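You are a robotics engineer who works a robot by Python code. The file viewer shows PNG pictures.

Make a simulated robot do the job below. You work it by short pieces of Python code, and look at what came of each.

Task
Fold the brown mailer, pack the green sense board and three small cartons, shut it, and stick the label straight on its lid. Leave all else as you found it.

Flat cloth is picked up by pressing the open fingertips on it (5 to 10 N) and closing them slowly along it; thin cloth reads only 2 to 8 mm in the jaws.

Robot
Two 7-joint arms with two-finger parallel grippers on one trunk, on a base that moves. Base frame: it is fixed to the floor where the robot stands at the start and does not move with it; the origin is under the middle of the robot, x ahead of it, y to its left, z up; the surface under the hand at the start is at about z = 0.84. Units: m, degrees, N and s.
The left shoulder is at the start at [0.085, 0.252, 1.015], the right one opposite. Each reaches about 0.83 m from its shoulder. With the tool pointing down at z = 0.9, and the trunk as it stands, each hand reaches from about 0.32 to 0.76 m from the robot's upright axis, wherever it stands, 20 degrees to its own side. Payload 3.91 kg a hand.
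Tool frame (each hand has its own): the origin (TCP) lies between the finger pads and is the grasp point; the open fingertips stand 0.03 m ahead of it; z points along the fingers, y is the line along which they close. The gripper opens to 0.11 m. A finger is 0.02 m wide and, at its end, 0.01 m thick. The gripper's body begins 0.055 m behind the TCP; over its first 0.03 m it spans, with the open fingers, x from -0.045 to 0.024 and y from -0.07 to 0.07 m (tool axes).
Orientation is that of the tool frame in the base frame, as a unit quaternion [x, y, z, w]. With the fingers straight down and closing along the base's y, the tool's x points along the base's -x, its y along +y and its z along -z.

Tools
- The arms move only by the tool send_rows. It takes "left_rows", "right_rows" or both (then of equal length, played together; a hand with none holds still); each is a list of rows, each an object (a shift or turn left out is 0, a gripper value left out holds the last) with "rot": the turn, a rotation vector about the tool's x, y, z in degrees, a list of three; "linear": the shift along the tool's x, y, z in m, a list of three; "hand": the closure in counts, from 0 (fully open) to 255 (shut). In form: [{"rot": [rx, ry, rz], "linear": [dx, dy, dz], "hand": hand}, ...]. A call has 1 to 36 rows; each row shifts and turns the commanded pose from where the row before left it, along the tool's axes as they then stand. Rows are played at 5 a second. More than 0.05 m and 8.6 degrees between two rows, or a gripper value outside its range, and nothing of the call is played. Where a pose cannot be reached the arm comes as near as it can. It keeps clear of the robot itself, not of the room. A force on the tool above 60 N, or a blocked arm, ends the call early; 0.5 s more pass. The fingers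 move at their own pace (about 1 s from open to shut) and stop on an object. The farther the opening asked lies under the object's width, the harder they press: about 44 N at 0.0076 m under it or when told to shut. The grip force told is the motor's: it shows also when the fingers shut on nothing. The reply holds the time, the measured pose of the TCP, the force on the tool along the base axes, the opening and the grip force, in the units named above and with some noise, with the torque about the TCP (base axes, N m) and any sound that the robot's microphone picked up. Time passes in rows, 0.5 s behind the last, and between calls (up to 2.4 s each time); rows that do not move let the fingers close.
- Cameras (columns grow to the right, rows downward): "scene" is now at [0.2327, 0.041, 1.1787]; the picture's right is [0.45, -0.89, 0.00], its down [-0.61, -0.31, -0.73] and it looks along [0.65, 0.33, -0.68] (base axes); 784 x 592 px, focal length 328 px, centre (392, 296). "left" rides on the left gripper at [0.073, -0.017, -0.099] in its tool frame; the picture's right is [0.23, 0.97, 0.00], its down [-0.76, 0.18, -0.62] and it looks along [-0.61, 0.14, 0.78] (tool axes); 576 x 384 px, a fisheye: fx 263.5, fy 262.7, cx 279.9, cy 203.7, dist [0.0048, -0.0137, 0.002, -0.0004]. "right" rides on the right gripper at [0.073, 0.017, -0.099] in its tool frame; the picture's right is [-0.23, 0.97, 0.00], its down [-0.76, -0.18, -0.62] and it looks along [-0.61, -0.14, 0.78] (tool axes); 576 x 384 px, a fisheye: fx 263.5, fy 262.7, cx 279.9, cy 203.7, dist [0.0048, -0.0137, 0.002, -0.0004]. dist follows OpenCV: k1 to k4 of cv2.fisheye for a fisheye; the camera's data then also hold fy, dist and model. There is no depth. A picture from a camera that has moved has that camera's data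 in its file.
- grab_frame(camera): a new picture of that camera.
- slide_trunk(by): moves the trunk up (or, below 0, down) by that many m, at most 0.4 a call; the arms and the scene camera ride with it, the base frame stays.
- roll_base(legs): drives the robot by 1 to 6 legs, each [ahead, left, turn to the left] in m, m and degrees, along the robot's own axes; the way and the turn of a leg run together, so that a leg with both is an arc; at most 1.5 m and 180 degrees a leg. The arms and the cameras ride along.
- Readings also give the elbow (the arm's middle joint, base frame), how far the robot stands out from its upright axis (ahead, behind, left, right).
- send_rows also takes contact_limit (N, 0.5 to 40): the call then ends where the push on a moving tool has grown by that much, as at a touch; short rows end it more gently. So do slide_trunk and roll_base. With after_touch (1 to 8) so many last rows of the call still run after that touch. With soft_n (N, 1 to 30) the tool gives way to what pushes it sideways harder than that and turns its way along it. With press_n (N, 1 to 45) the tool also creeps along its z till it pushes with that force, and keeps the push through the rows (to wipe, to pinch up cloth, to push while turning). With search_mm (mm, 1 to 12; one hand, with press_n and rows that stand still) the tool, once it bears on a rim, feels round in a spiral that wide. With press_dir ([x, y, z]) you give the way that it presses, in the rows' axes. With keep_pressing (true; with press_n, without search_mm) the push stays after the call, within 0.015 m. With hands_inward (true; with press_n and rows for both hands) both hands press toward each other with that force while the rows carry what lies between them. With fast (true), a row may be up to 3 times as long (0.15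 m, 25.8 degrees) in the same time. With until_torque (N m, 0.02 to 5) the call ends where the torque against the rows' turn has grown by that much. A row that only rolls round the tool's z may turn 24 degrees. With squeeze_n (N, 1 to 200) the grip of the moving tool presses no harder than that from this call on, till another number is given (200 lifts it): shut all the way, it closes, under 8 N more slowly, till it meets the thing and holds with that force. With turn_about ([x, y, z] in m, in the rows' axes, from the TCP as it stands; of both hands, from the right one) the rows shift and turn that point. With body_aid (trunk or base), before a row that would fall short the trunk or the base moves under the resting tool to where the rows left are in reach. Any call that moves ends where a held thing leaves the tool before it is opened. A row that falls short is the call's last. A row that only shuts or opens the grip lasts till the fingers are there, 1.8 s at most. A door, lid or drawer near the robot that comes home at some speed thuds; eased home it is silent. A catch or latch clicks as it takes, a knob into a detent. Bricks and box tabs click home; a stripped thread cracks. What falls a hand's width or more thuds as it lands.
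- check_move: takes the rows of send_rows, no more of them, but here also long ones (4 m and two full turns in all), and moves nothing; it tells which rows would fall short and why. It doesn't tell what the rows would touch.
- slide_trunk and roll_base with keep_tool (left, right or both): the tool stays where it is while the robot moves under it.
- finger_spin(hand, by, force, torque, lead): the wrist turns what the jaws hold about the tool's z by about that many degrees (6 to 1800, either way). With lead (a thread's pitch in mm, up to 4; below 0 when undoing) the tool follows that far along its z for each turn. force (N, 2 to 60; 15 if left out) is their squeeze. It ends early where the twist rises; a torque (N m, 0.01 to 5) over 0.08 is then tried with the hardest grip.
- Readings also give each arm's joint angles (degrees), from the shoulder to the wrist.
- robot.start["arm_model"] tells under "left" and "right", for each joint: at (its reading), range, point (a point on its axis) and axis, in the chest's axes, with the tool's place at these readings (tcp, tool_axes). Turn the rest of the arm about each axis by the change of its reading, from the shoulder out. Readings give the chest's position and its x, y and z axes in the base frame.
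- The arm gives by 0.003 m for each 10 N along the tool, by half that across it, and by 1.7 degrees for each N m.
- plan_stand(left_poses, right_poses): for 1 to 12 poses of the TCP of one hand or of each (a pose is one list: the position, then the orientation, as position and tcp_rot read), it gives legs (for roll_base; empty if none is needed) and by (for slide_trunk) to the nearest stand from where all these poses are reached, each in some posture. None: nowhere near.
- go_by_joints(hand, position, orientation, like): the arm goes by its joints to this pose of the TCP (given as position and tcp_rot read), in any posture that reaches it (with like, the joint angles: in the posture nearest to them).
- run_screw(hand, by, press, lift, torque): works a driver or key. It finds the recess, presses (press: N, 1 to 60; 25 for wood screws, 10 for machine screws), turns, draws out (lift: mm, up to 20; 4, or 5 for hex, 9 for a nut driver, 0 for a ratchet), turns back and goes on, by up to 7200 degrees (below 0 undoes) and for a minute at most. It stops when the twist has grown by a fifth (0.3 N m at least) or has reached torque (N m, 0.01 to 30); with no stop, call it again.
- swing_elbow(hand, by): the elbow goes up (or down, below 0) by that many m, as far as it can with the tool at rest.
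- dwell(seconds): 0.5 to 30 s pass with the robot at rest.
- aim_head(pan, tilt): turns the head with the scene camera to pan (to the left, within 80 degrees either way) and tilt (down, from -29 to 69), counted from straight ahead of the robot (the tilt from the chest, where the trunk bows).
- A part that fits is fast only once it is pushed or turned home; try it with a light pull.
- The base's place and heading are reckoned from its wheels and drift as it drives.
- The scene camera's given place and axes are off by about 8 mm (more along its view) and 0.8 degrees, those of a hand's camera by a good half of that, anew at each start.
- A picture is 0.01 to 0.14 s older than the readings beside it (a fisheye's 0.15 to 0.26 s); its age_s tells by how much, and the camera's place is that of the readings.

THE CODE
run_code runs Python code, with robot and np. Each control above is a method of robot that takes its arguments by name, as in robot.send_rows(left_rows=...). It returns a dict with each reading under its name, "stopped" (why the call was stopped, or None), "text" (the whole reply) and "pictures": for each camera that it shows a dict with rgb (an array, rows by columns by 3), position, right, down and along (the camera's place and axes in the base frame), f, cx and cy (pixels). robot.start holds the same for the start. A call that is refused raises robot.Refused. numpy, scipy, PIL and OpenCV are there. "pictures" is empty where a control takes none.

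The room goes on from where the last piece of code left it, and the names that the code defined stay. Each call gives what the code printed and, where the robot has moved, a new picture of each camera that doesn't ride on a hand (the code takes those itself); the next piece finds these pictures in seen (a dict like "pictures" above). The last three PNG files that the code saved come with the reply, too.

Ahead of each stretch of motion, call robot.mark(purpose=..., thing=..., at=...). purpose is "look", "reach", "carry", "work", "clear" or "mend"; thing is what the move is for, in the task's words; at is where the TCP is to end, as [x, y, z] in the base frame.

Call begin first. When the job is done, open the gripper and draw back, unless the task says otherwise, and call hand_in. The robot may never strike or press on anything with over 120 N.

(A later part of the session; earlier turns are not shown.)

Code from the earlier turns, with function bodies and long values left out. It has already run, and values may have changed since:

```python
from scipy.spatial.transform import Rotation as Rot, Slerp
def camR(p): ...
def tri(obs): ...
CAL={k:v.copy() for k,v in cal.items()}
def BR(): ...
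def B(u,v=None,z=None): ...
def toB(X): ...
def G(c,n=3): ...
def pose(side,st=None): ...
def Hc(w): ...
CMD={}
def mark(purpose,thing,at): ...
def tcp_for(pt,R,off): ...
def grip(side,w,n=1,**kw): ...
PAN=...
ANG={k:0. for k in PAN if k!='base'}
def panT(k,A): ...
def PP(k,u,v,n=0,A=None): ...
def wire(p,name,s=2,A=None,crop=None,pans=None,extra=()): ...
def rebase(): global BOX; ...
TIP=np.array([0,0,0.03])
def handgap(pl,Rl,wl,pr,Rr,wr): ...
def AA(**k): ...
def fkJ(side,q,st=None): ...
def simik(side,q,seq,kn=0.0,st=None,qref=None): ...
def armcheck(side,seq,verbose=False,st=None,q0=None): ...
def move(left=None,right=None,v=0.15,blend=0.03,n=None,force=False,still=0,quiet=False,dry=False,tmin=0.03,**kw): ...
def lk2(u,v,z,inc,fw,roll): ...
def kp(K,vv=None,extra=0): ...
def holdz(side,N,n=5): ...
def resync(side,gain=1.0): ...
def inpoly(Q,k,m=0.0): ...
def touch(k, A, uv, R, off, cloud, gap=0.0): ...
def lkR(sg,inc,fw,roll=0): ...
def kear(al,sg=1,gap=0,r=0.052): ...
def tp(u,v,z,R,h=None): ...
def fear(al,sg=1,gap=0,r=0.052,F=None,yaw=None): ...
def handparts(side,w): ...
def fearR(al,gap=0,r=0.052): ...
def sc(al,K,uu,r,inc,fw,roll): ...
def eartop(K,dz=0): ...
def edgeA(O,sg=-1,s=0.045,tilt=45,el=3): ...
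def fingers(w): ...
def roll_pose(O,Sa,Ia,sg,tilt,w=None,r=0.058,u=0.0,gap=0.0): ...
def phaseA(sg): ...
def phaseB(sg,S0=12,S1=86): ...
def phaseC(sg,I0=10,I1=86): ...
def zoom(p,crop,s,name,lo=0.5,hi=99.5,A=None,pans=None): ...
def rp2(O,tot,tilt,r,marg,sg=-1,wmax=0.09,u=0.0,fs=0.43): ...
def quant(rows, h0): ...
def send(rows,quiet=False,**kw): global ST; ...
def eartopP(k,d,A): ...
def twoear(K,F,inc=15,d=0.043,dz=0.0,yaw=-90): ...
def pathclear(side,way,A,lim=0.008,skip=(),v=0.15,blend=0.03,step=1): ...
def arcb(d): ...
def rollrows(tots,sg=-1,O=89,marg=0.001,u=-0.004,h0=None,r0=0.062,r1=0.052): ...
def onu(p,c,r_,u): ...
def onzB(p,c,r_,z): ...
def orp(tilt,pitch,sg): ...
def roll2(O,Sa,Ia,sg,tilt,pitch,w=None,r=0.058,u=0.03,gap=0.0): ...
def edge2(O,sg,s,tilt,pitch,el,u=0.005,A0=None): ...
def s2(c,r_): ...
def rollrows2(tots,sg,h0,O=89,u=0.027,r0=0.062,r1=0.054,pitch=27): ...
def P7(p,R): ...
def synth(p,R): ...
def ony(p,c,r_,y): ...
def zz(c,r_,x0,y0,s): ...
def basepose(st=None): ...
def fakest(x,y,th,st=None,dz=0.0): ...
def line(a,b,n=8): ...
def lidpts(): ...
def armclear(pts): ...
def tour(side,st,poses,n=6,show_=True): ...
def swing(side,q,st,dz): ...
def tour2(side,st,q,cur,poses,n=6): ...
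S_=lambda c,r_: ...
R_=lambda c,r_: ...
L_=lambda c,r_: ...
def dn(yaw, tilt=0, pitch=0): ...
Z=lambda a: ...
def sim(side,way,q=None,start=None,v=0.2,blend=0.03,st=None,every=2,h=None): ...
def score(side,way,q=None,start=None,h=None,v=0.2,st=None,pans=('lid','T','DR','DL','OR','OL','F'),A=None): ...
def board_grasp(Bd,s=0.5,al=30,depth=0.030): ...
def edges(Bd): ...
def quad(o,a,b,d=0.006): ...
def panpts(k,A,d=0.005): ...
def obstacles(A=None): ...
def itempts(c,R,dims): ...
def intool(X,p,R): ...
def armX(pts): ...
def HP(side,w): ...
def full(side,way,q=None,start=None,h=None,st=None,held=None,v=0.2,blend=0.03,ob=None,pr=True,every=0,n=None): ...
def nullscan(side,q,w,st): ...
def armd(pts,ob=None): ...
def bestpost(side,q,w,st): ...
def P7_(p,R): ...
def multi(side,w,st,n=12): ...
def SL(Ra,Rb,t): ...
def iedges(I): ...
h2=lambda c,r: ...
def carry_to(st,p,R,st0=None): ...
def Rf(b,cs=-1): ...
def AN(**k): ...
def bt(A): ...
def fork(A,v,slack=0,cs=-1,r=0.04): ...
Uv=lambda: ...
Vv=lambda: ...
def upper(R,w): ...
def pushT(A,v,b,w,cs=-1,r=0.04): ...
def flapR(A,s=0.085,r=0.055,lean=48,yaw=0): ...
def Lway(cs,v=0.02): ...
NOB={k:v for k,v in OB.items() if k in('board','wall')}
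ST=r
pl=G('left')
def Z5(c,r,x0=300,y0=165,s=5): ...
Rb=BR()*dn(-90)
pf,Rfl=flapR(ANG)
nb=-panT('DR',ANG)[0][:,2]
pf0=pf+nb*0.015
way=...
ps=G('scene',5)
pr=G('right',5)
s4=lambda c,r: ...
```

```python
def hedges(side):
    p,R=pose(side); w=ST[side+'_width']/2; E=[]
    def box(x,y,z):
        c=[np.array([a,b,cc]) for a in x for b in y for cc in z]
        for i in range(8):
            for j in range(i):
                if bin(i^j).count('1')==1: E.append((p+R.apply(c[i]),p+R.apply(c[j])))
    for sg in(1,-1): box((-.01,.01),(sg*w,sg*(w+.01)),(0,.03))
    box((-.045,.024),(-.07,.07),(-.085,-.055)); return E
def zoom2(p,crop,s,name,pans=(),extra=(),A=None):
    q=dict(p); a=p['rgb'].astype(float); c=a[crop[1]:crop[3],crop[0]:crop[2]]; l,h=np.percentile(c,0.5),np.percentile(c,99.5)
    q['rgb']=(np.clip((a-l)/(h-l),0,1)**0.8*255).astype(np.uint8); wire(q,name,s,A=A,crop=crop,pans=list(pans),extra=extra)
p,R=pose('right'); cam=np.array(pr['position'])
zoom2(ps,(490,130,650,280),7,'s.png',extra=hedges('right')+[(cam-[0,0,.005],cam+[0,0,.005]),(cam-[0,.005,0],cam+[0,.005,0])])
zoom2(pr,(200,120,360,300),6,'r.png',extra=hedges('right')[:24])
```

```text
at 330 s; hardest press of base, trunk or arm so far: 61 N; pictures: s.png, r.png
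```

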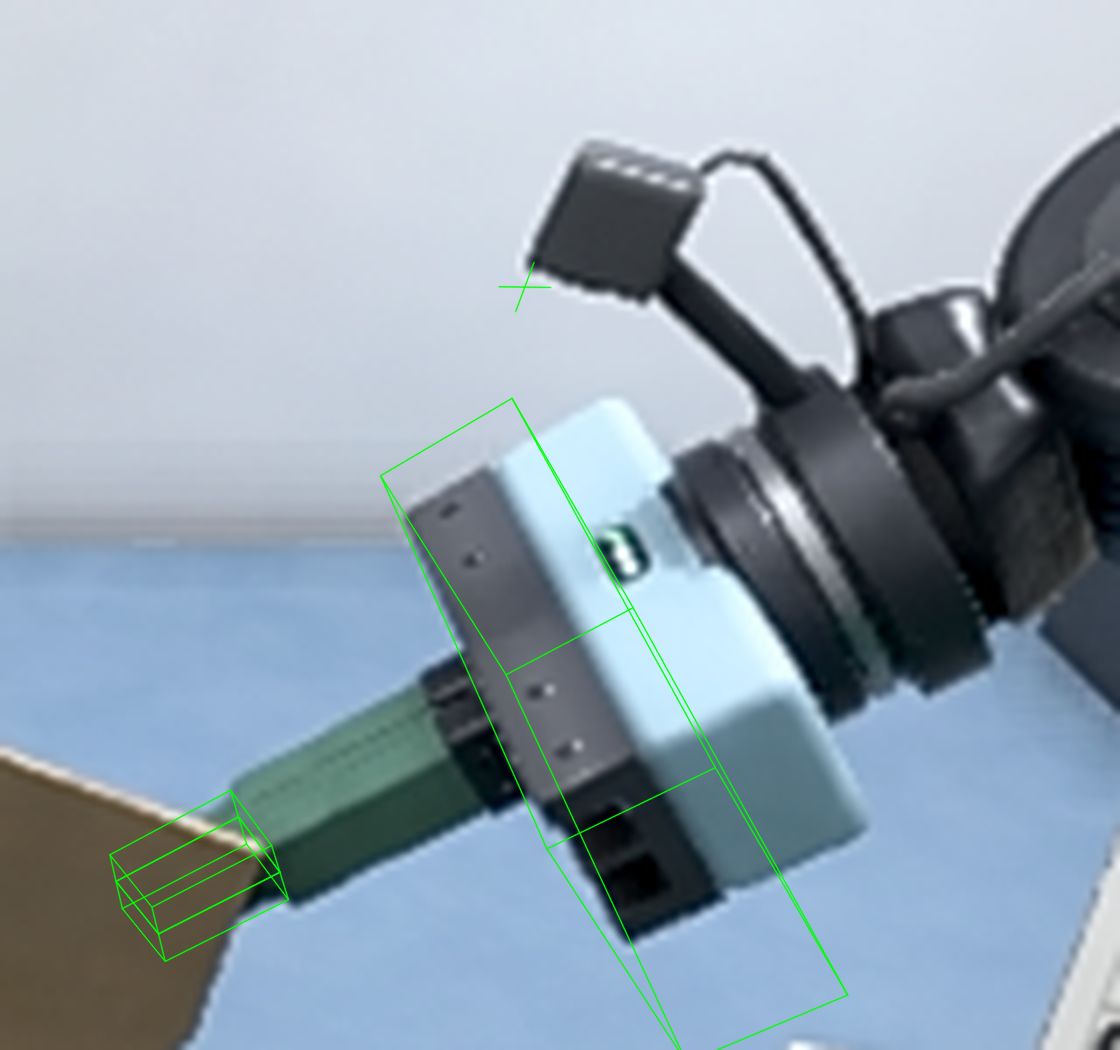

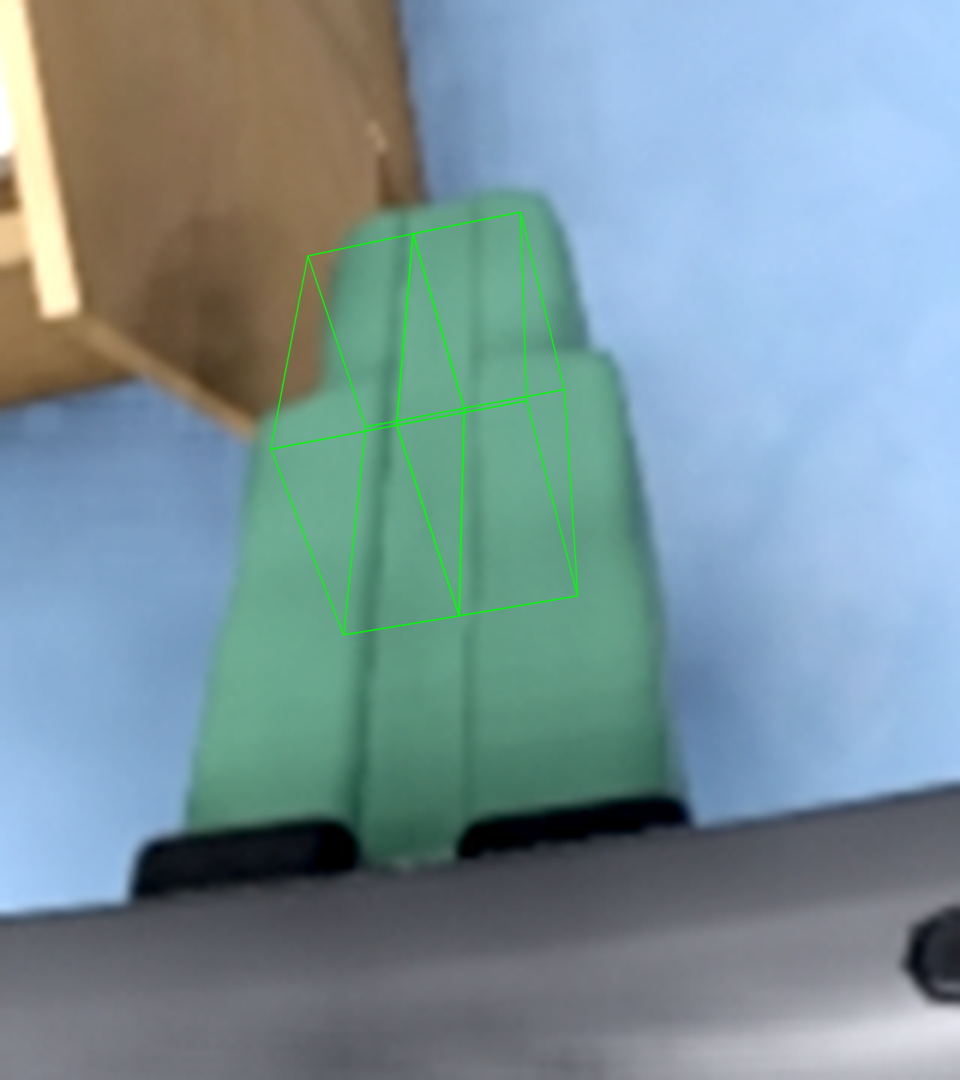

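```python
p,R=pose('right'); dshift=R.apply([-0.0024,-0.0022,0]); CAL['right']=CAL['right'].copy(); CAL['right'][:3]+=camR(pr).T@dshift
CAL['scene']=CAL['scene'].copy(); CAL['scene'][:3]+=camR(ps).T@(Vv()*0.0025)
ANG.update(dv=2.5,lid=2.3,T=-3); rebase(); OB=obstacles()
def Rf2(b,g=20): return Rf(b,1)*Rot.from_euler('y',-g,degrees=True)
VF=-0.03
def fork2(A,r=0.042,g=20,v=None):
    R=Rf2(bt(A),g); return tcp_for(PP('T',0.311+r,VF if v is None else v,A=A),R,TIP),R
pF,RF=fork2(ANG); preF=pF-RF.apply([0,0,0.045])
way=[(np.array([0.37,0.76,1.14]),dn(10,8,8),Hc(0.05)),(np.array([0.50,0.56,1.195]),SL(dn(10,8,8),RF,0.8),Hc(0.05)),(preF,RF,Hc(0.05))]
q,_,_,_=full('left',way,blend=0.06,every=3)
q,_,_,_=full('left',[(pF,RF)]+[fork2(AN(T=t)) for t in(15,30,50,70,86)],q=q,start=(preF,RF),h=Hc(0.05),ob=NOB,every=2)
move(left=way+[(pF,RF)],v=0.25,blend=0.02,dry=True)
```

```text
BOX [0.4968 0.4562 0.841 ] -2.3019352795821764
    0 [0.24  0.926 1.062] [ 121.  113.  -83.  126.  106. -102.  101.] elb [-0.05  1.01  1.17] {}
    3 [0.263 0.896 1.076] [ 122.  107.  -82.  128.  107. -102.   96.] elb [-0.02  1.02  1.17] {}
    6 [0.305 0.843 1.101] [ 125.   96.  -80.  130.  108. -101.   86.] elb [0.05 1.02 1.19] {}
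    9 [0.35  0.785 1.128] [126.  83. -78. 127. 107. -99.  72.] elb [0.12 1.01 1.21] {}
    12 [0.393 0.725 1.15 ] [126.  70. -77. 122. 108. -96.  54.] elb [0.19 0.99 1.22] {}
    15 [0.433 0.663 1.167] [125.  57. -76. 112. 109. -94.  32.] elb [0.25 0.95 1.24] {}
    18 [0.474 0.6   1.184] [124.  44. -74.  99. 109. -94.   7.] elb [0.3  0.89 1.24] {}
    21 [0.525 0.528 1.192] [123.  28. -74.  80. 108. -96. -18.] elb [0.35 0.81 1.25] {'hand-lid': 35}
    24 [0.572 0.467 1.188] [123.  13. -75.  57. 106. -98. -37.] elb [0.37 0.72 1.26] {'hand-lid': 15}
left 27 rows {'hand-lid': (11, 23)} jm 13 err 0.000 q [124.   7. -75.  47. 105. -98. -44.] elb [0.37 0.69 1.26]
    0 [0.585 0.445 1.177] [123.   7. -76.  48. 105. -97. -44.] elb [0.37 0.69 1.26] {}
    2 [0.579 0.433 1.144] [120.  10. -77.  58. 102. -91. -40.] elb [0.37 0.71 1.24] {}
    4 [0.559 0.434 1.141] [120.  19. -79.  82.  91. -79. -29.] elb [0.36 0.76 1.23] {}
    6 [0.542 0.435 1.133] [120.  25. -83. 100.  74. -71. -18.] elb [0.36 0.79 1.23] {}
    8 [0.527 0.435 1.12 ] [119.  29. -88. 113.  52. -68.  -6.] elb [0.35 0.81 1.22] {}
    10 [0.516 0.436 1.104] [114.  29. -93. 122.  25. -71.   3.] elb [0.35 0.82 1.19] {}
    12 [0.511 0.436 1.087] [109.  29. -99. 124.   1. -74.   8.] elb [0.35 0.81 1.16] {}
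    14 [0.509 0.436 1.079] [ 106.   29. -102.  124.  -10.  -76.   10.] elb [0.35 0.81 1.15] {}
left 15 rows {} jm 18 err 0.000 q [ 106.   29. -102.  124.  -10.  -76.   10.] elb [0.35 0.81 1.15]
  arm left table 0.327 board 0.479 q [120.   8. -77.  52. 104. -94. -42.] elbow [0.371 0.692 1.237] maxerr 0.0001
  hand-board 0.399
23 rows; every row is in reach
at 330 s; hardest press of base, trunk or arm so far: 61 N; pictures: scene
```

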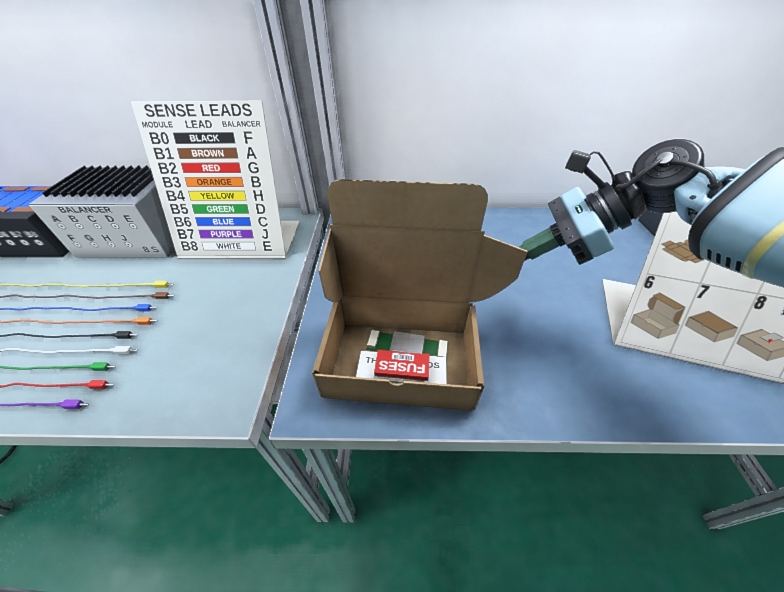

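```python
preF=pF-RF.apply([0,0,0.05])
way=[(np.array([0.37,0.76,1.145]),dn(10,8,8),Hc(0.05)),(np.array([0.50,0.56,1.21]),SL(dn(10,8,8),RF,0.8),Hc(0.045)),(preF,RF,Hc(0.045))]
full('left',way,blend=0.06)
mark('reach','tuck flap of the mailer',pF)
r=move(left=way,v=0.22,blend=0.06)
pl=G('left',5); wire(pl,'l.png',2,extra=hedges('left')[:24]); ps=G('scene',5); zoom2(ps,(260,60,640,425),3.5,'s.png',pans=list(PAN),extra=hedges('left')[:24])
```

```text
left 27 rows {'hand-lid': (19, 23)} jm 13 err 0.000 q [124.   7. -75.  46. 105. -99. -45.] elb [0.37 0.69 1.26]
Traceback (most recent call last):
  File "code191", line 5, in <module>
    r=move(left=way,v=0.22,blend=0.06)
  File "code41", line 24, in move
    r=send(rows,quiet,**kw)
  File "code87", line 19, in send
    r=robot.send_rows(**{k:v[i:i+36] for k,v in rows.items()},**kw); ST=r
Refused: row 6 steps farther than a row can; nothing moved
at 330 s; hardest press of base, trunk or arm so far: 61 N; pictures: scene
```

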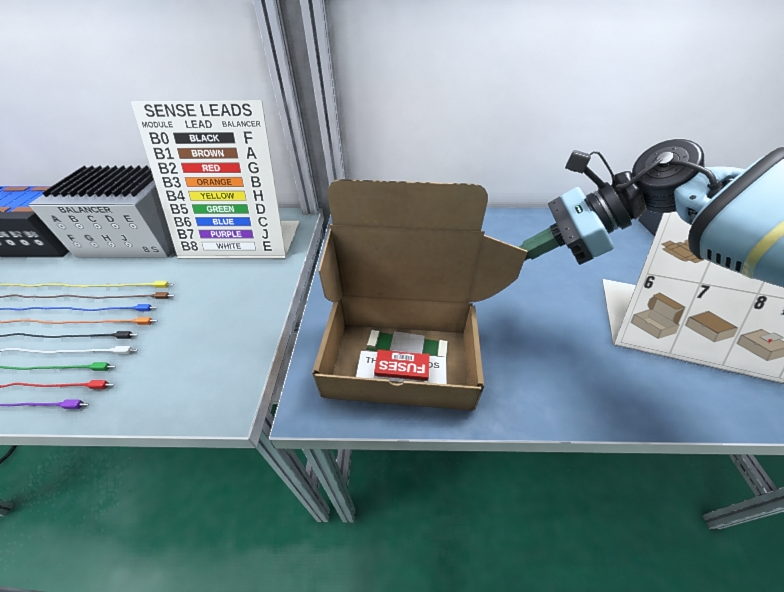

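```python
r=move(left=way,v=0.185,blend=0.06)
pl=G('left',5); wire(pl,'l.png',2,extra=hedges('left')[:24]); ps=G('scene',5); zoom2(ps,(260,60,640,425),3.5,'s.png',pans=list(PAN),extra=hedges('left')[:24])
```

```text
left p [0.5864, 0.4516, 1.1909] B [ 0.0897 -0.001   0.3499] F [0.3, 0.5, -0.2] T [0.01, -0.01, -0.05] w 0.0449 g 0.0 q [124.6, 6.4, -74.9, 45.2, 104.7, -99.4, -45.0]
   >> left joints allow a turn about the tool's z of: [120.0, -220.0] | hardest press of base, trunk or arm so far: 61 N | stops so far: 2, the hardest at 63 N
   err left [ 0.2  1.6 -0. ] mm [0.2 0.1 0.2] elbow [0.3645, 0.6849, 1.2635]
at 337 s; hardest press of base, trunk or arm so far: 61 N; pictures: scene, l.png, s.png
```

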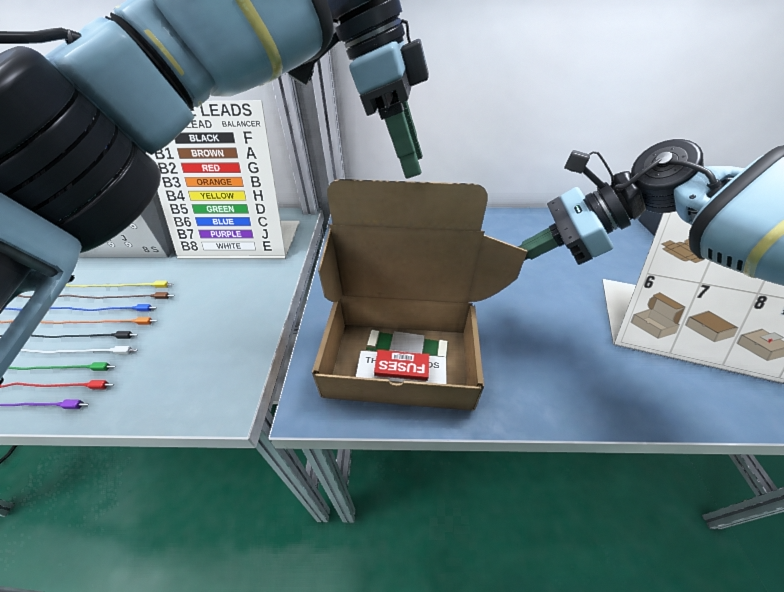

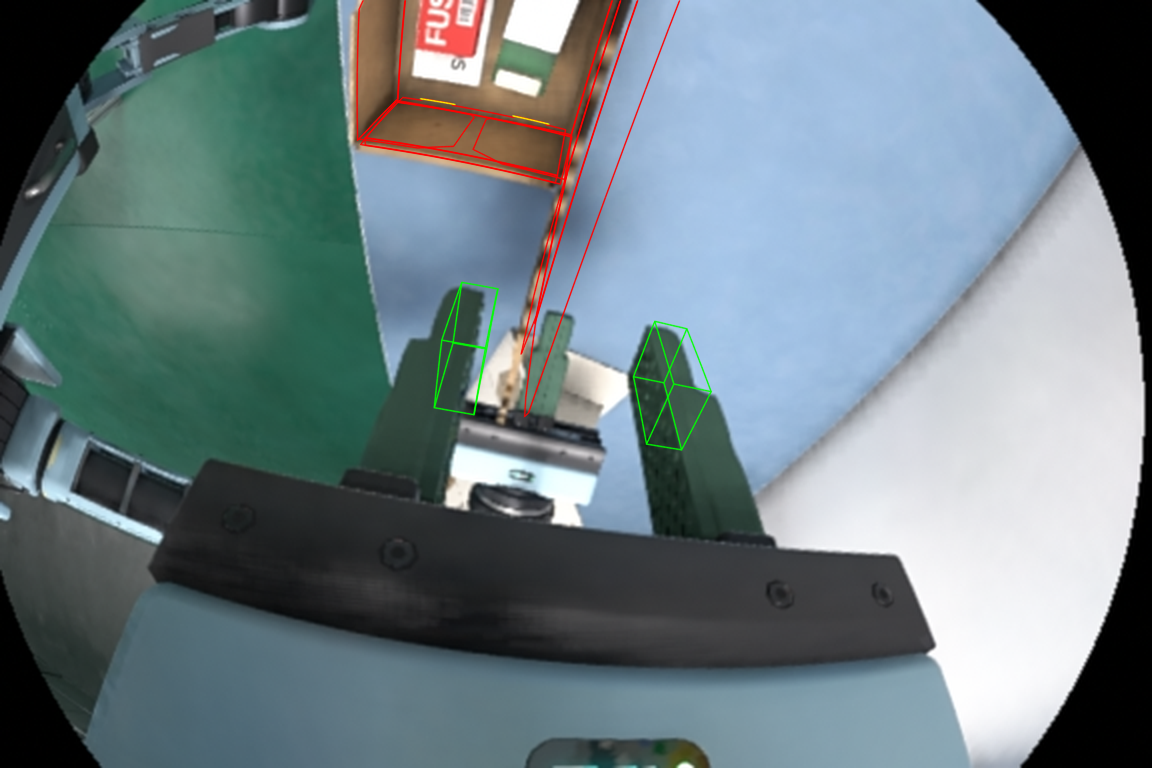

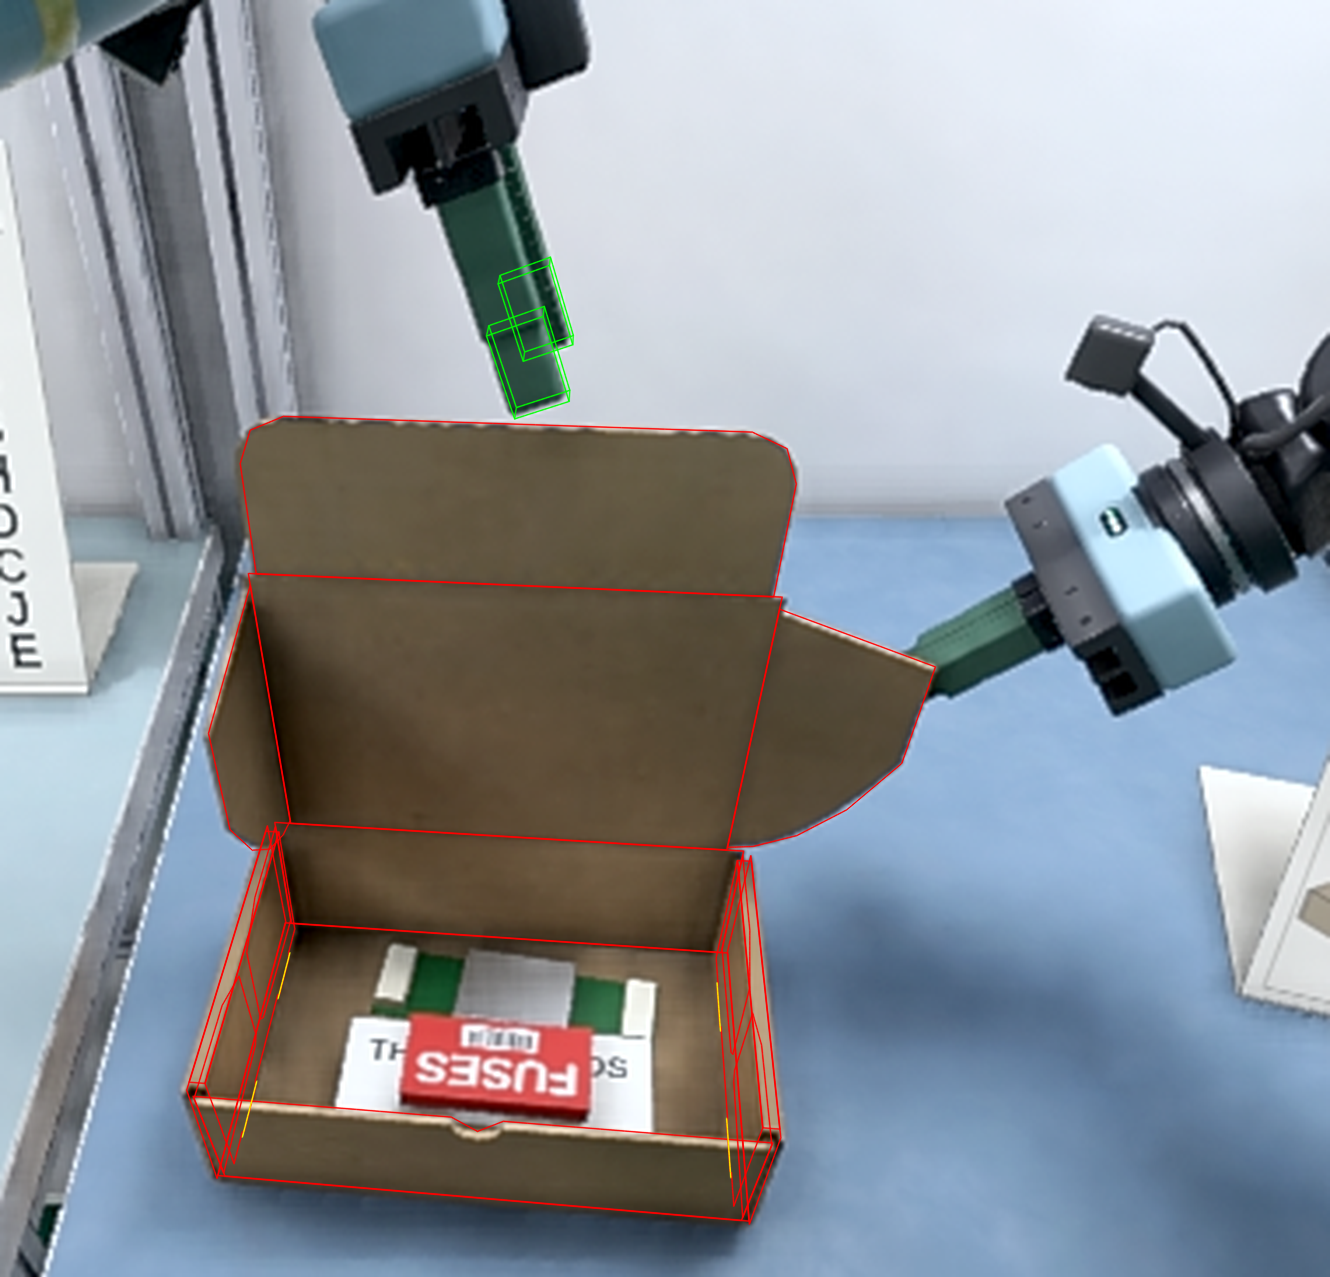

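```python
p,R=pose('left'); CAL['left']=CAL['left'].copy(); CAL['left'][:3]+=camR(pl).T@R.apply([0,0.0022,0])
PAN['T']=(PAN['T'][0],PAN['T'][1],PAN['T'][2],[(0.311,-0.11),(0.363,-0.11),(0.377,-0.104),(0.383,-0.09),(0.383,0.09),(0.377,0.104),(0.363,0.11),(0.311,0.11)])
ANG.update(T=1.0,lid=2.6); pF,RF=fork2(ANG,r=0.044)
r=move(left=[(pF,RF,Hc(0.03))],v=0.08)
pl=G('left',5); wire(pl,'l.png',2,pans=['lid','T','DR'],extra=hedges('left')[:24]); ps=G('scene',5); zoom2(ps,(300,100,560,320),5,'s.png',pans=['lid','T','DR','DL'],extra=hedges('left')[:24])
```

```text
left p [0.5788, 0.4324, 1.1475] B [ 0.0829 -0.0205  0.3065] F [0.2, 0.4, 0.1] T [-0.02, -0.02, -0.02] w 0.0317 g 0.2 q [119.6, 10.3, -75.4, 59.0, 100.5, -91.4, -39.2]
   >> left joints allow a turn about the tool's z of: [130.0, -210.0] | hardest press of base, trunk or arm so far: 61 N | stops so far: 2, the hardest at 63 N
   err left [ 2.1 -0.8  1.4] mm [ 0.1 -0.2 -0. ] elbow [0.3708, 0.707, 1.232]
at 338 s; hardest press of base, trunk or arm so far: 61 N; pictures: scene, l.png, s.png
```

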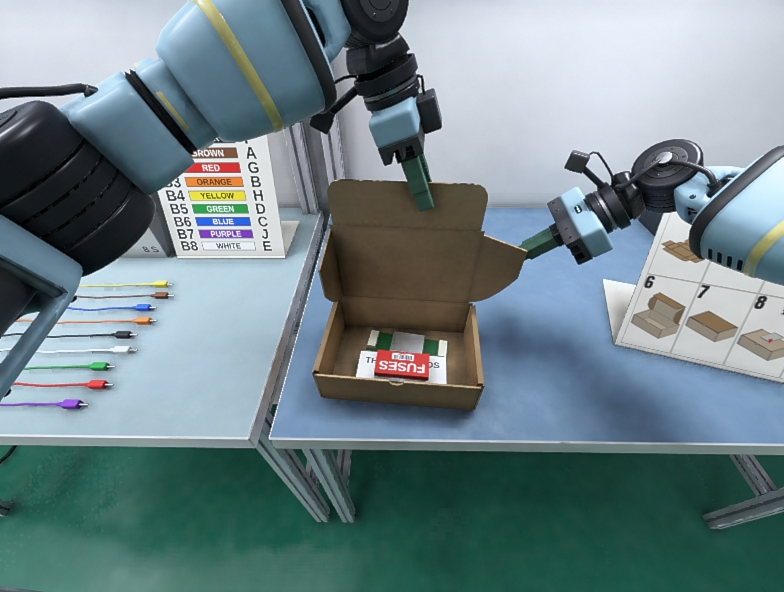

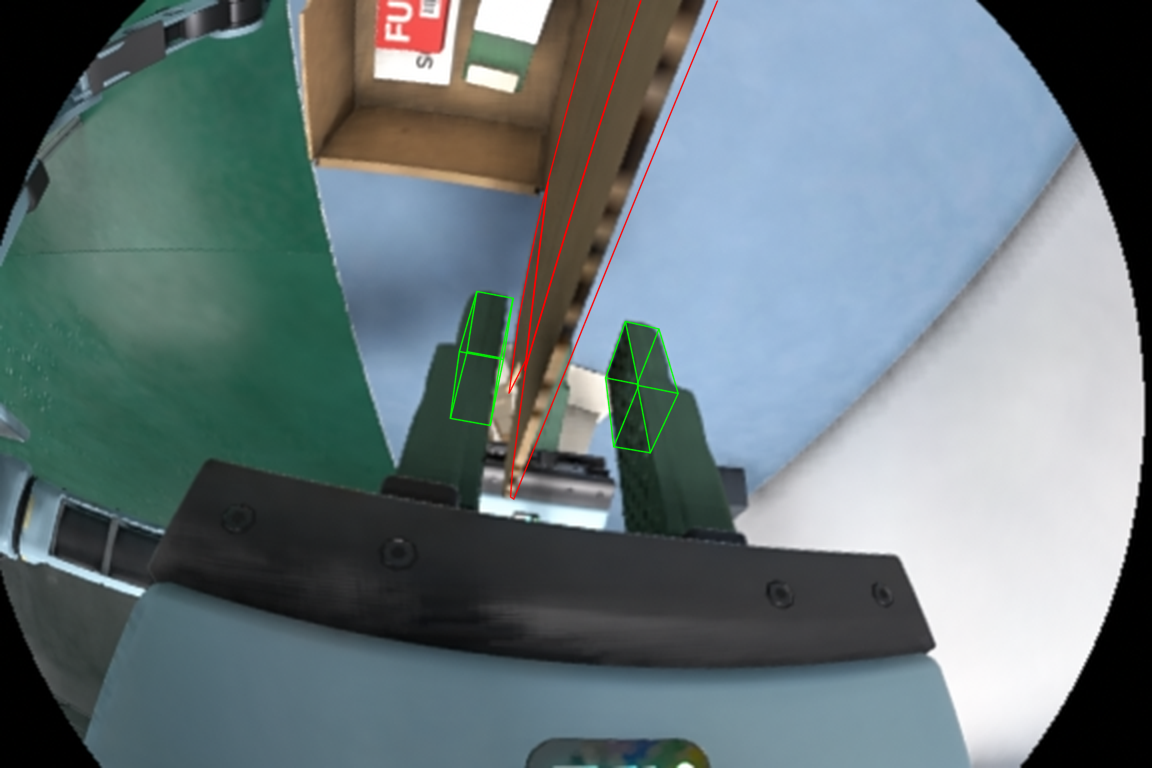

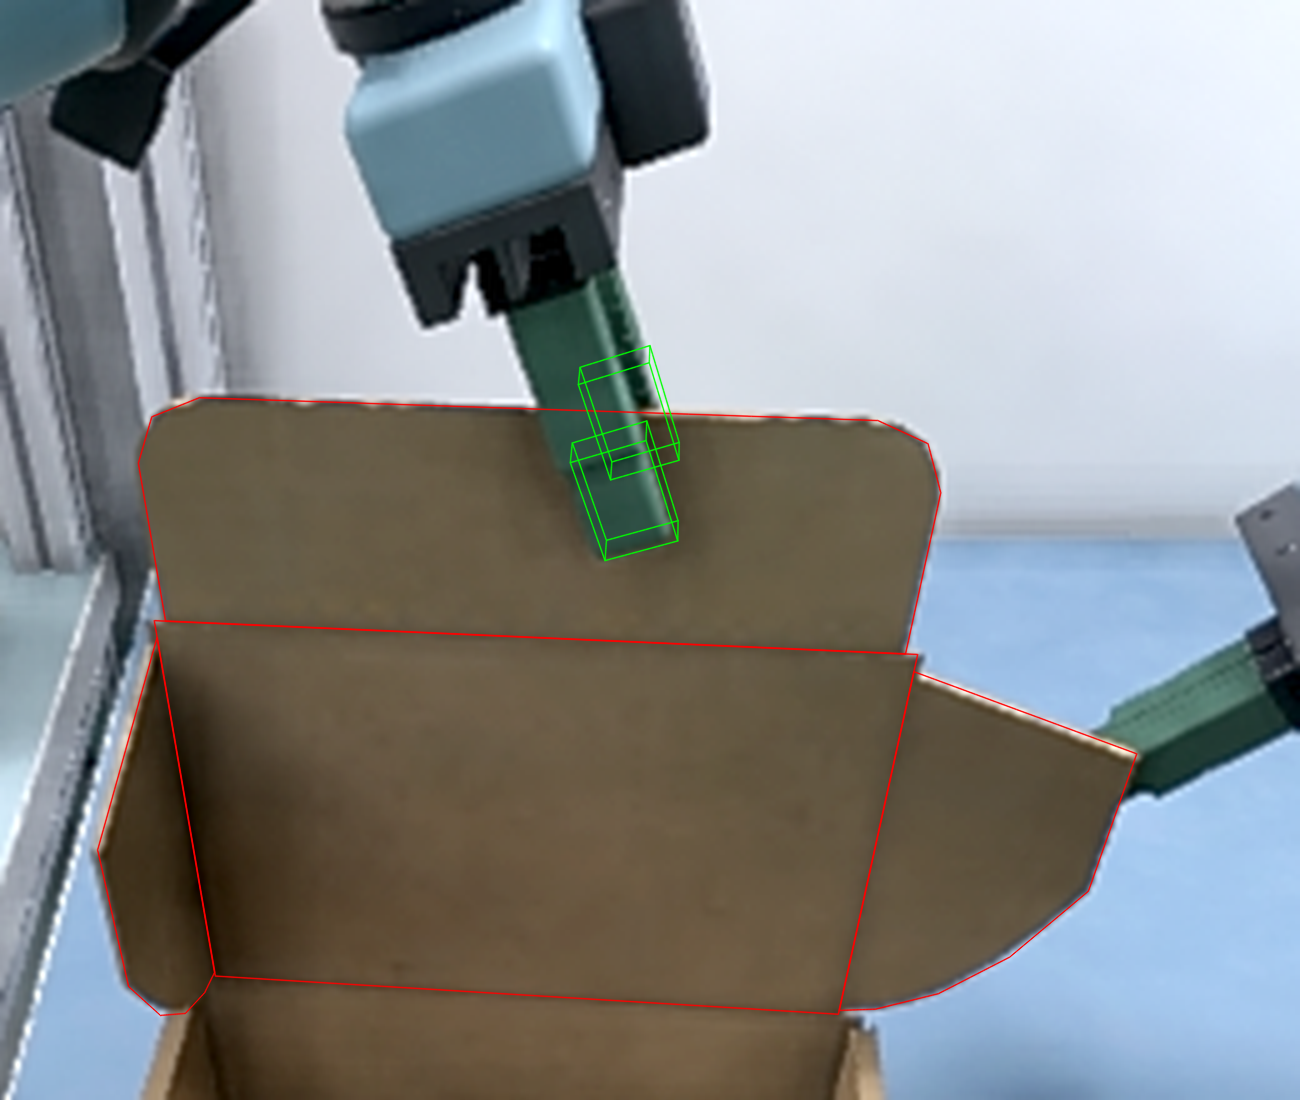

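```python
p,R=pose('left'); d=R.inv().apply(Uv()*-0.003)
r=send({'left_rows':[{'linear':[float(a) for a in d]},{'linear':[0,0,0],'hand':255},{'linear':[0,0,0]},{'linear':[0,0,0]}]},squeeze_n=45)
resync('left'); pL0,RL0=CMD['left']; A0=dict(ANG)
def held_T(A):
    R0,t0=panT('T',A0); R1,t1=panT('T',A); D=Rot.from_matrix(R1@R0.T); return D.apply(pL0-t0)+t1,D*RL0
mark('work','tuck flap of the mailer',held_T(AN(T=86))[0])
way=[held_T(AN(T=t)) for t in np.linspace(6,45,9)]
r=move(left=way,v=0.09,blend=0.004,still=2)
print(BR().inv().apply(r['left_mean force']).round(1),BR().inv().apply(r['left_torque']).round(2))
ANG['T']=45
pl=G('left'); wire(pl,'l.png',2); pr=G('right'); wire(pr,'r.png',2); ps=G('scene'); zoom2(ps,(260,60,640,425),3,'s.png',pans=list(PAN))
```

```text
left p [0.5748, 0.4316, 1.1461] B [ 0.0789 -0.0215  0.3051] F [0.1, 0.6, 0.2] T [-0.03, -0.07, 0.05] w 0.002 g 44.3 q [119.5, 10.8, -75.3, 60.2, 100.5, -91.3, -38.4]
   >> left joints allow a turn about the tool's z of: [130.0, -210.0] | hardest press of base, trunk or arm so far: 61 N | stops so far: 2, the hardest at 63 N
left p [0.5238, 0.4358, 1.1277] B [ 0.0278 -0.0193  0.2867] F [-2.4, -2.3, 2.8] T [0.27, 0.19, 0.33] w 0.002 g 44.0 q [118.5, 28.0, -84.9, 111.4, 57.1, -69.8, -8.7]
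   >> left joints allow a turn about the tool's z of: [210.0, -240.0] | hardest press of base, trunk or arm so far: 61 N | stops so far: 2, the hardest at 63 N
   err left [-1.9  2.1  4.1] mm [0.2 0.6 0.1] elbow [0.3492, 0.8077, 1.2191]
[-1.4 -2.2  3.7] [0.26 0.2  0.33]
at 342 s; hardest press of base, trunk or arm so far: 61 N; pictures: scene, l.png, r.png, s.png
```

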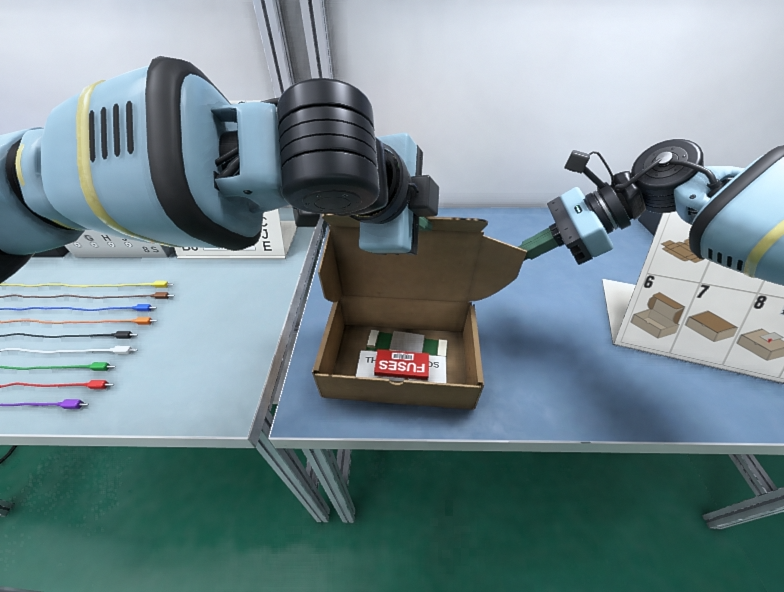

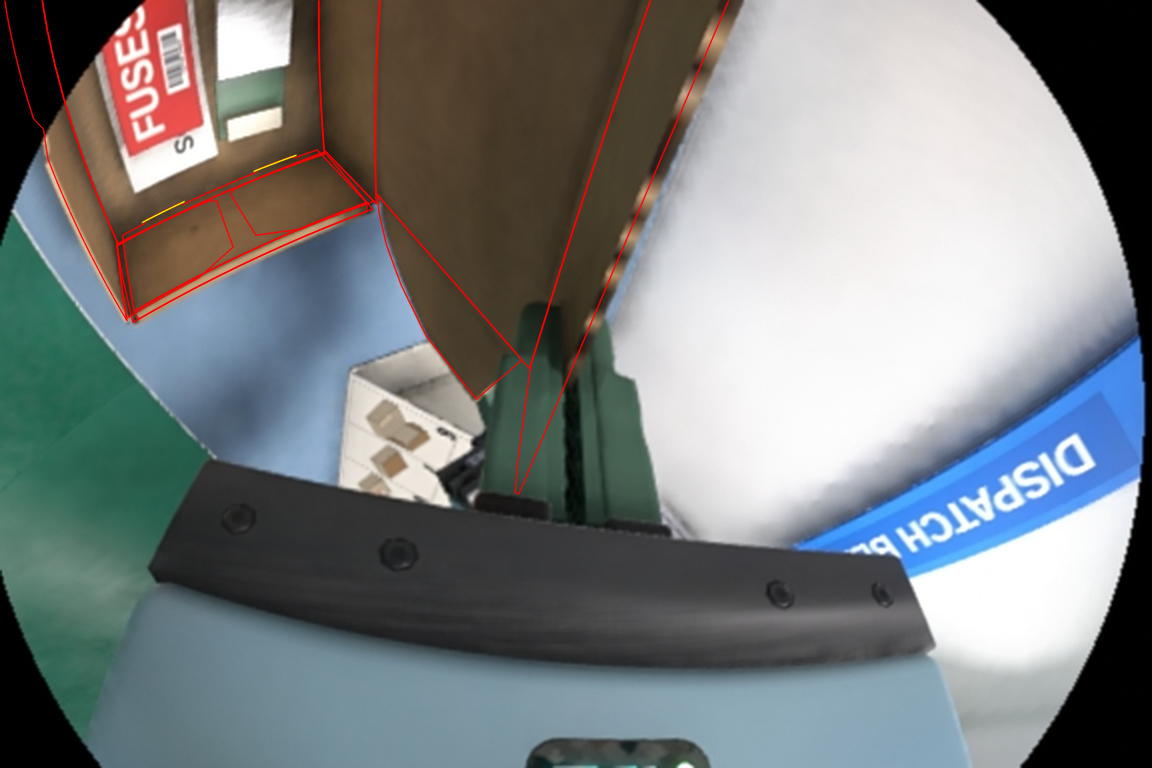

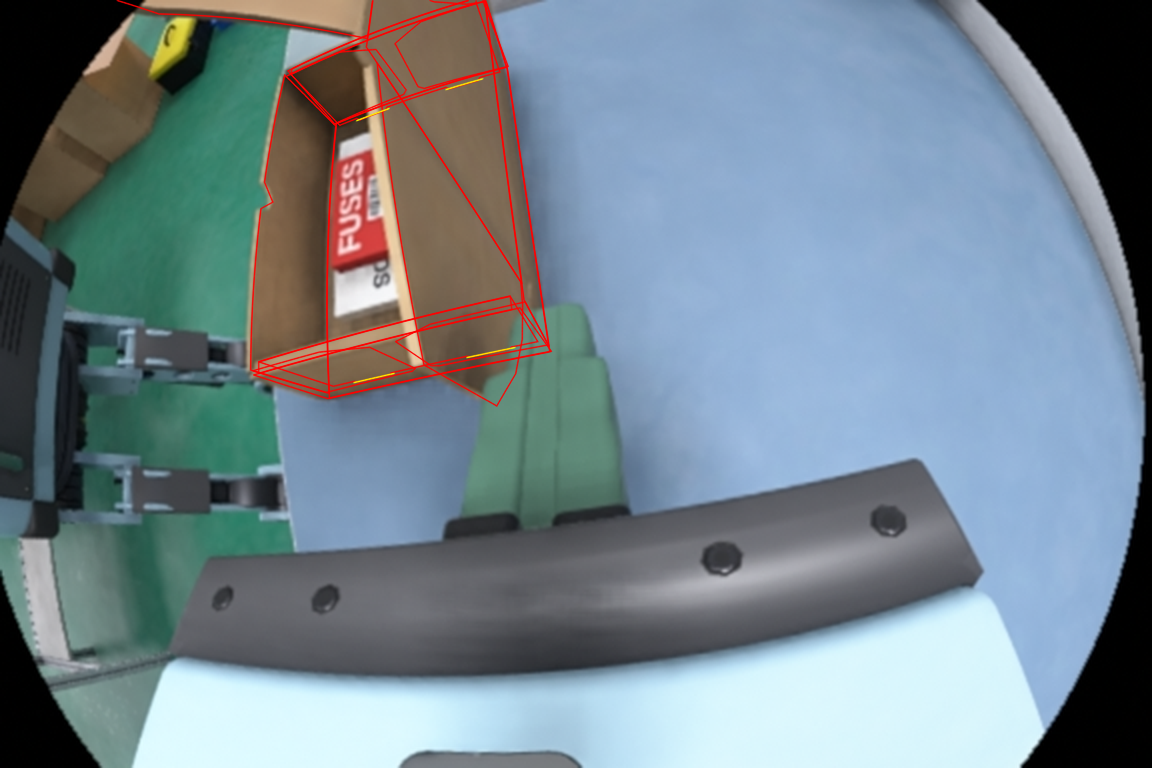

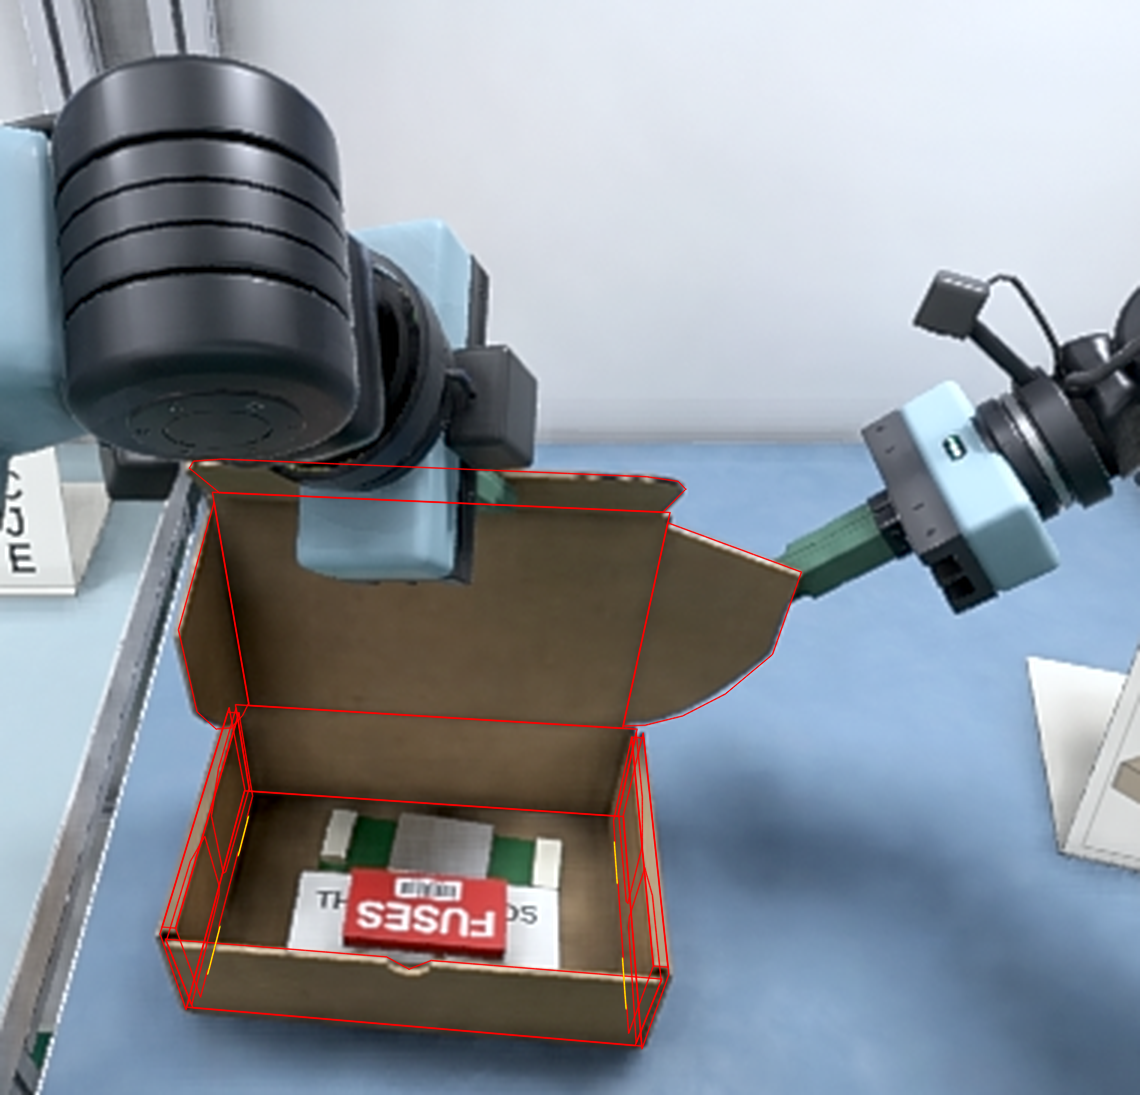

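```python
way=[held_T(AN(T=t)) for t in np.linspace(50,87,8)]
move(left=way,v=0.09,blend=0.004,dry=True)
r=move(left=way,v=0.09,blend=0.004,still=2)
print(BR().inv().apply(r['left_mean force']).round(1),BR().inv().apply(r['left_torque']).round(2))
ANG['T']=86
pl=G('left'); wire(pl,'l.png',2); pr=G('right'); wire(pr,'r.png',2); ps=G('scene'); zoom2(ps,(260,60,640,425),3,'s.png',pans=list(PAN))
```

```text
arm left table 0.184 board 0.497 q [ 104.   29. -101.  124.  -13.  -76.    9.] elbow [0.347 0.811 1.135] maxerr 0.0001
  hand-board 0.401
14 rows; every row is in reach
left p [0.5049, 0.4368, 1.0783] B [ 0.0089 -0.0191  0.2373] F [-1.4, 0.2, 4.0] T [0.06, -0.08, 0.36] w 0.002 g 43.8 q [104.0, 28.7, -100.4, 124.0, -13.5, -76.3, 8.4]
   >> left joints allow a turn about the tool's z of: [230.0, -240.0] | hardest press of base, trunk or arm so far: 61 N | stops so far: 2, the hardest at 63 N
   err left [-1.1  2.4  2.6] mm [-0.  -0.4  0.3] elbow [0.3463, 0.8082, 1.1353]
[-1.4  1.3  4. ] [ 0.06 -0.08  0.36]
at 346 s; hardest press of base, trunk or arm so far: 61 N; pictures: scene, l.png, r.png, s.png
```

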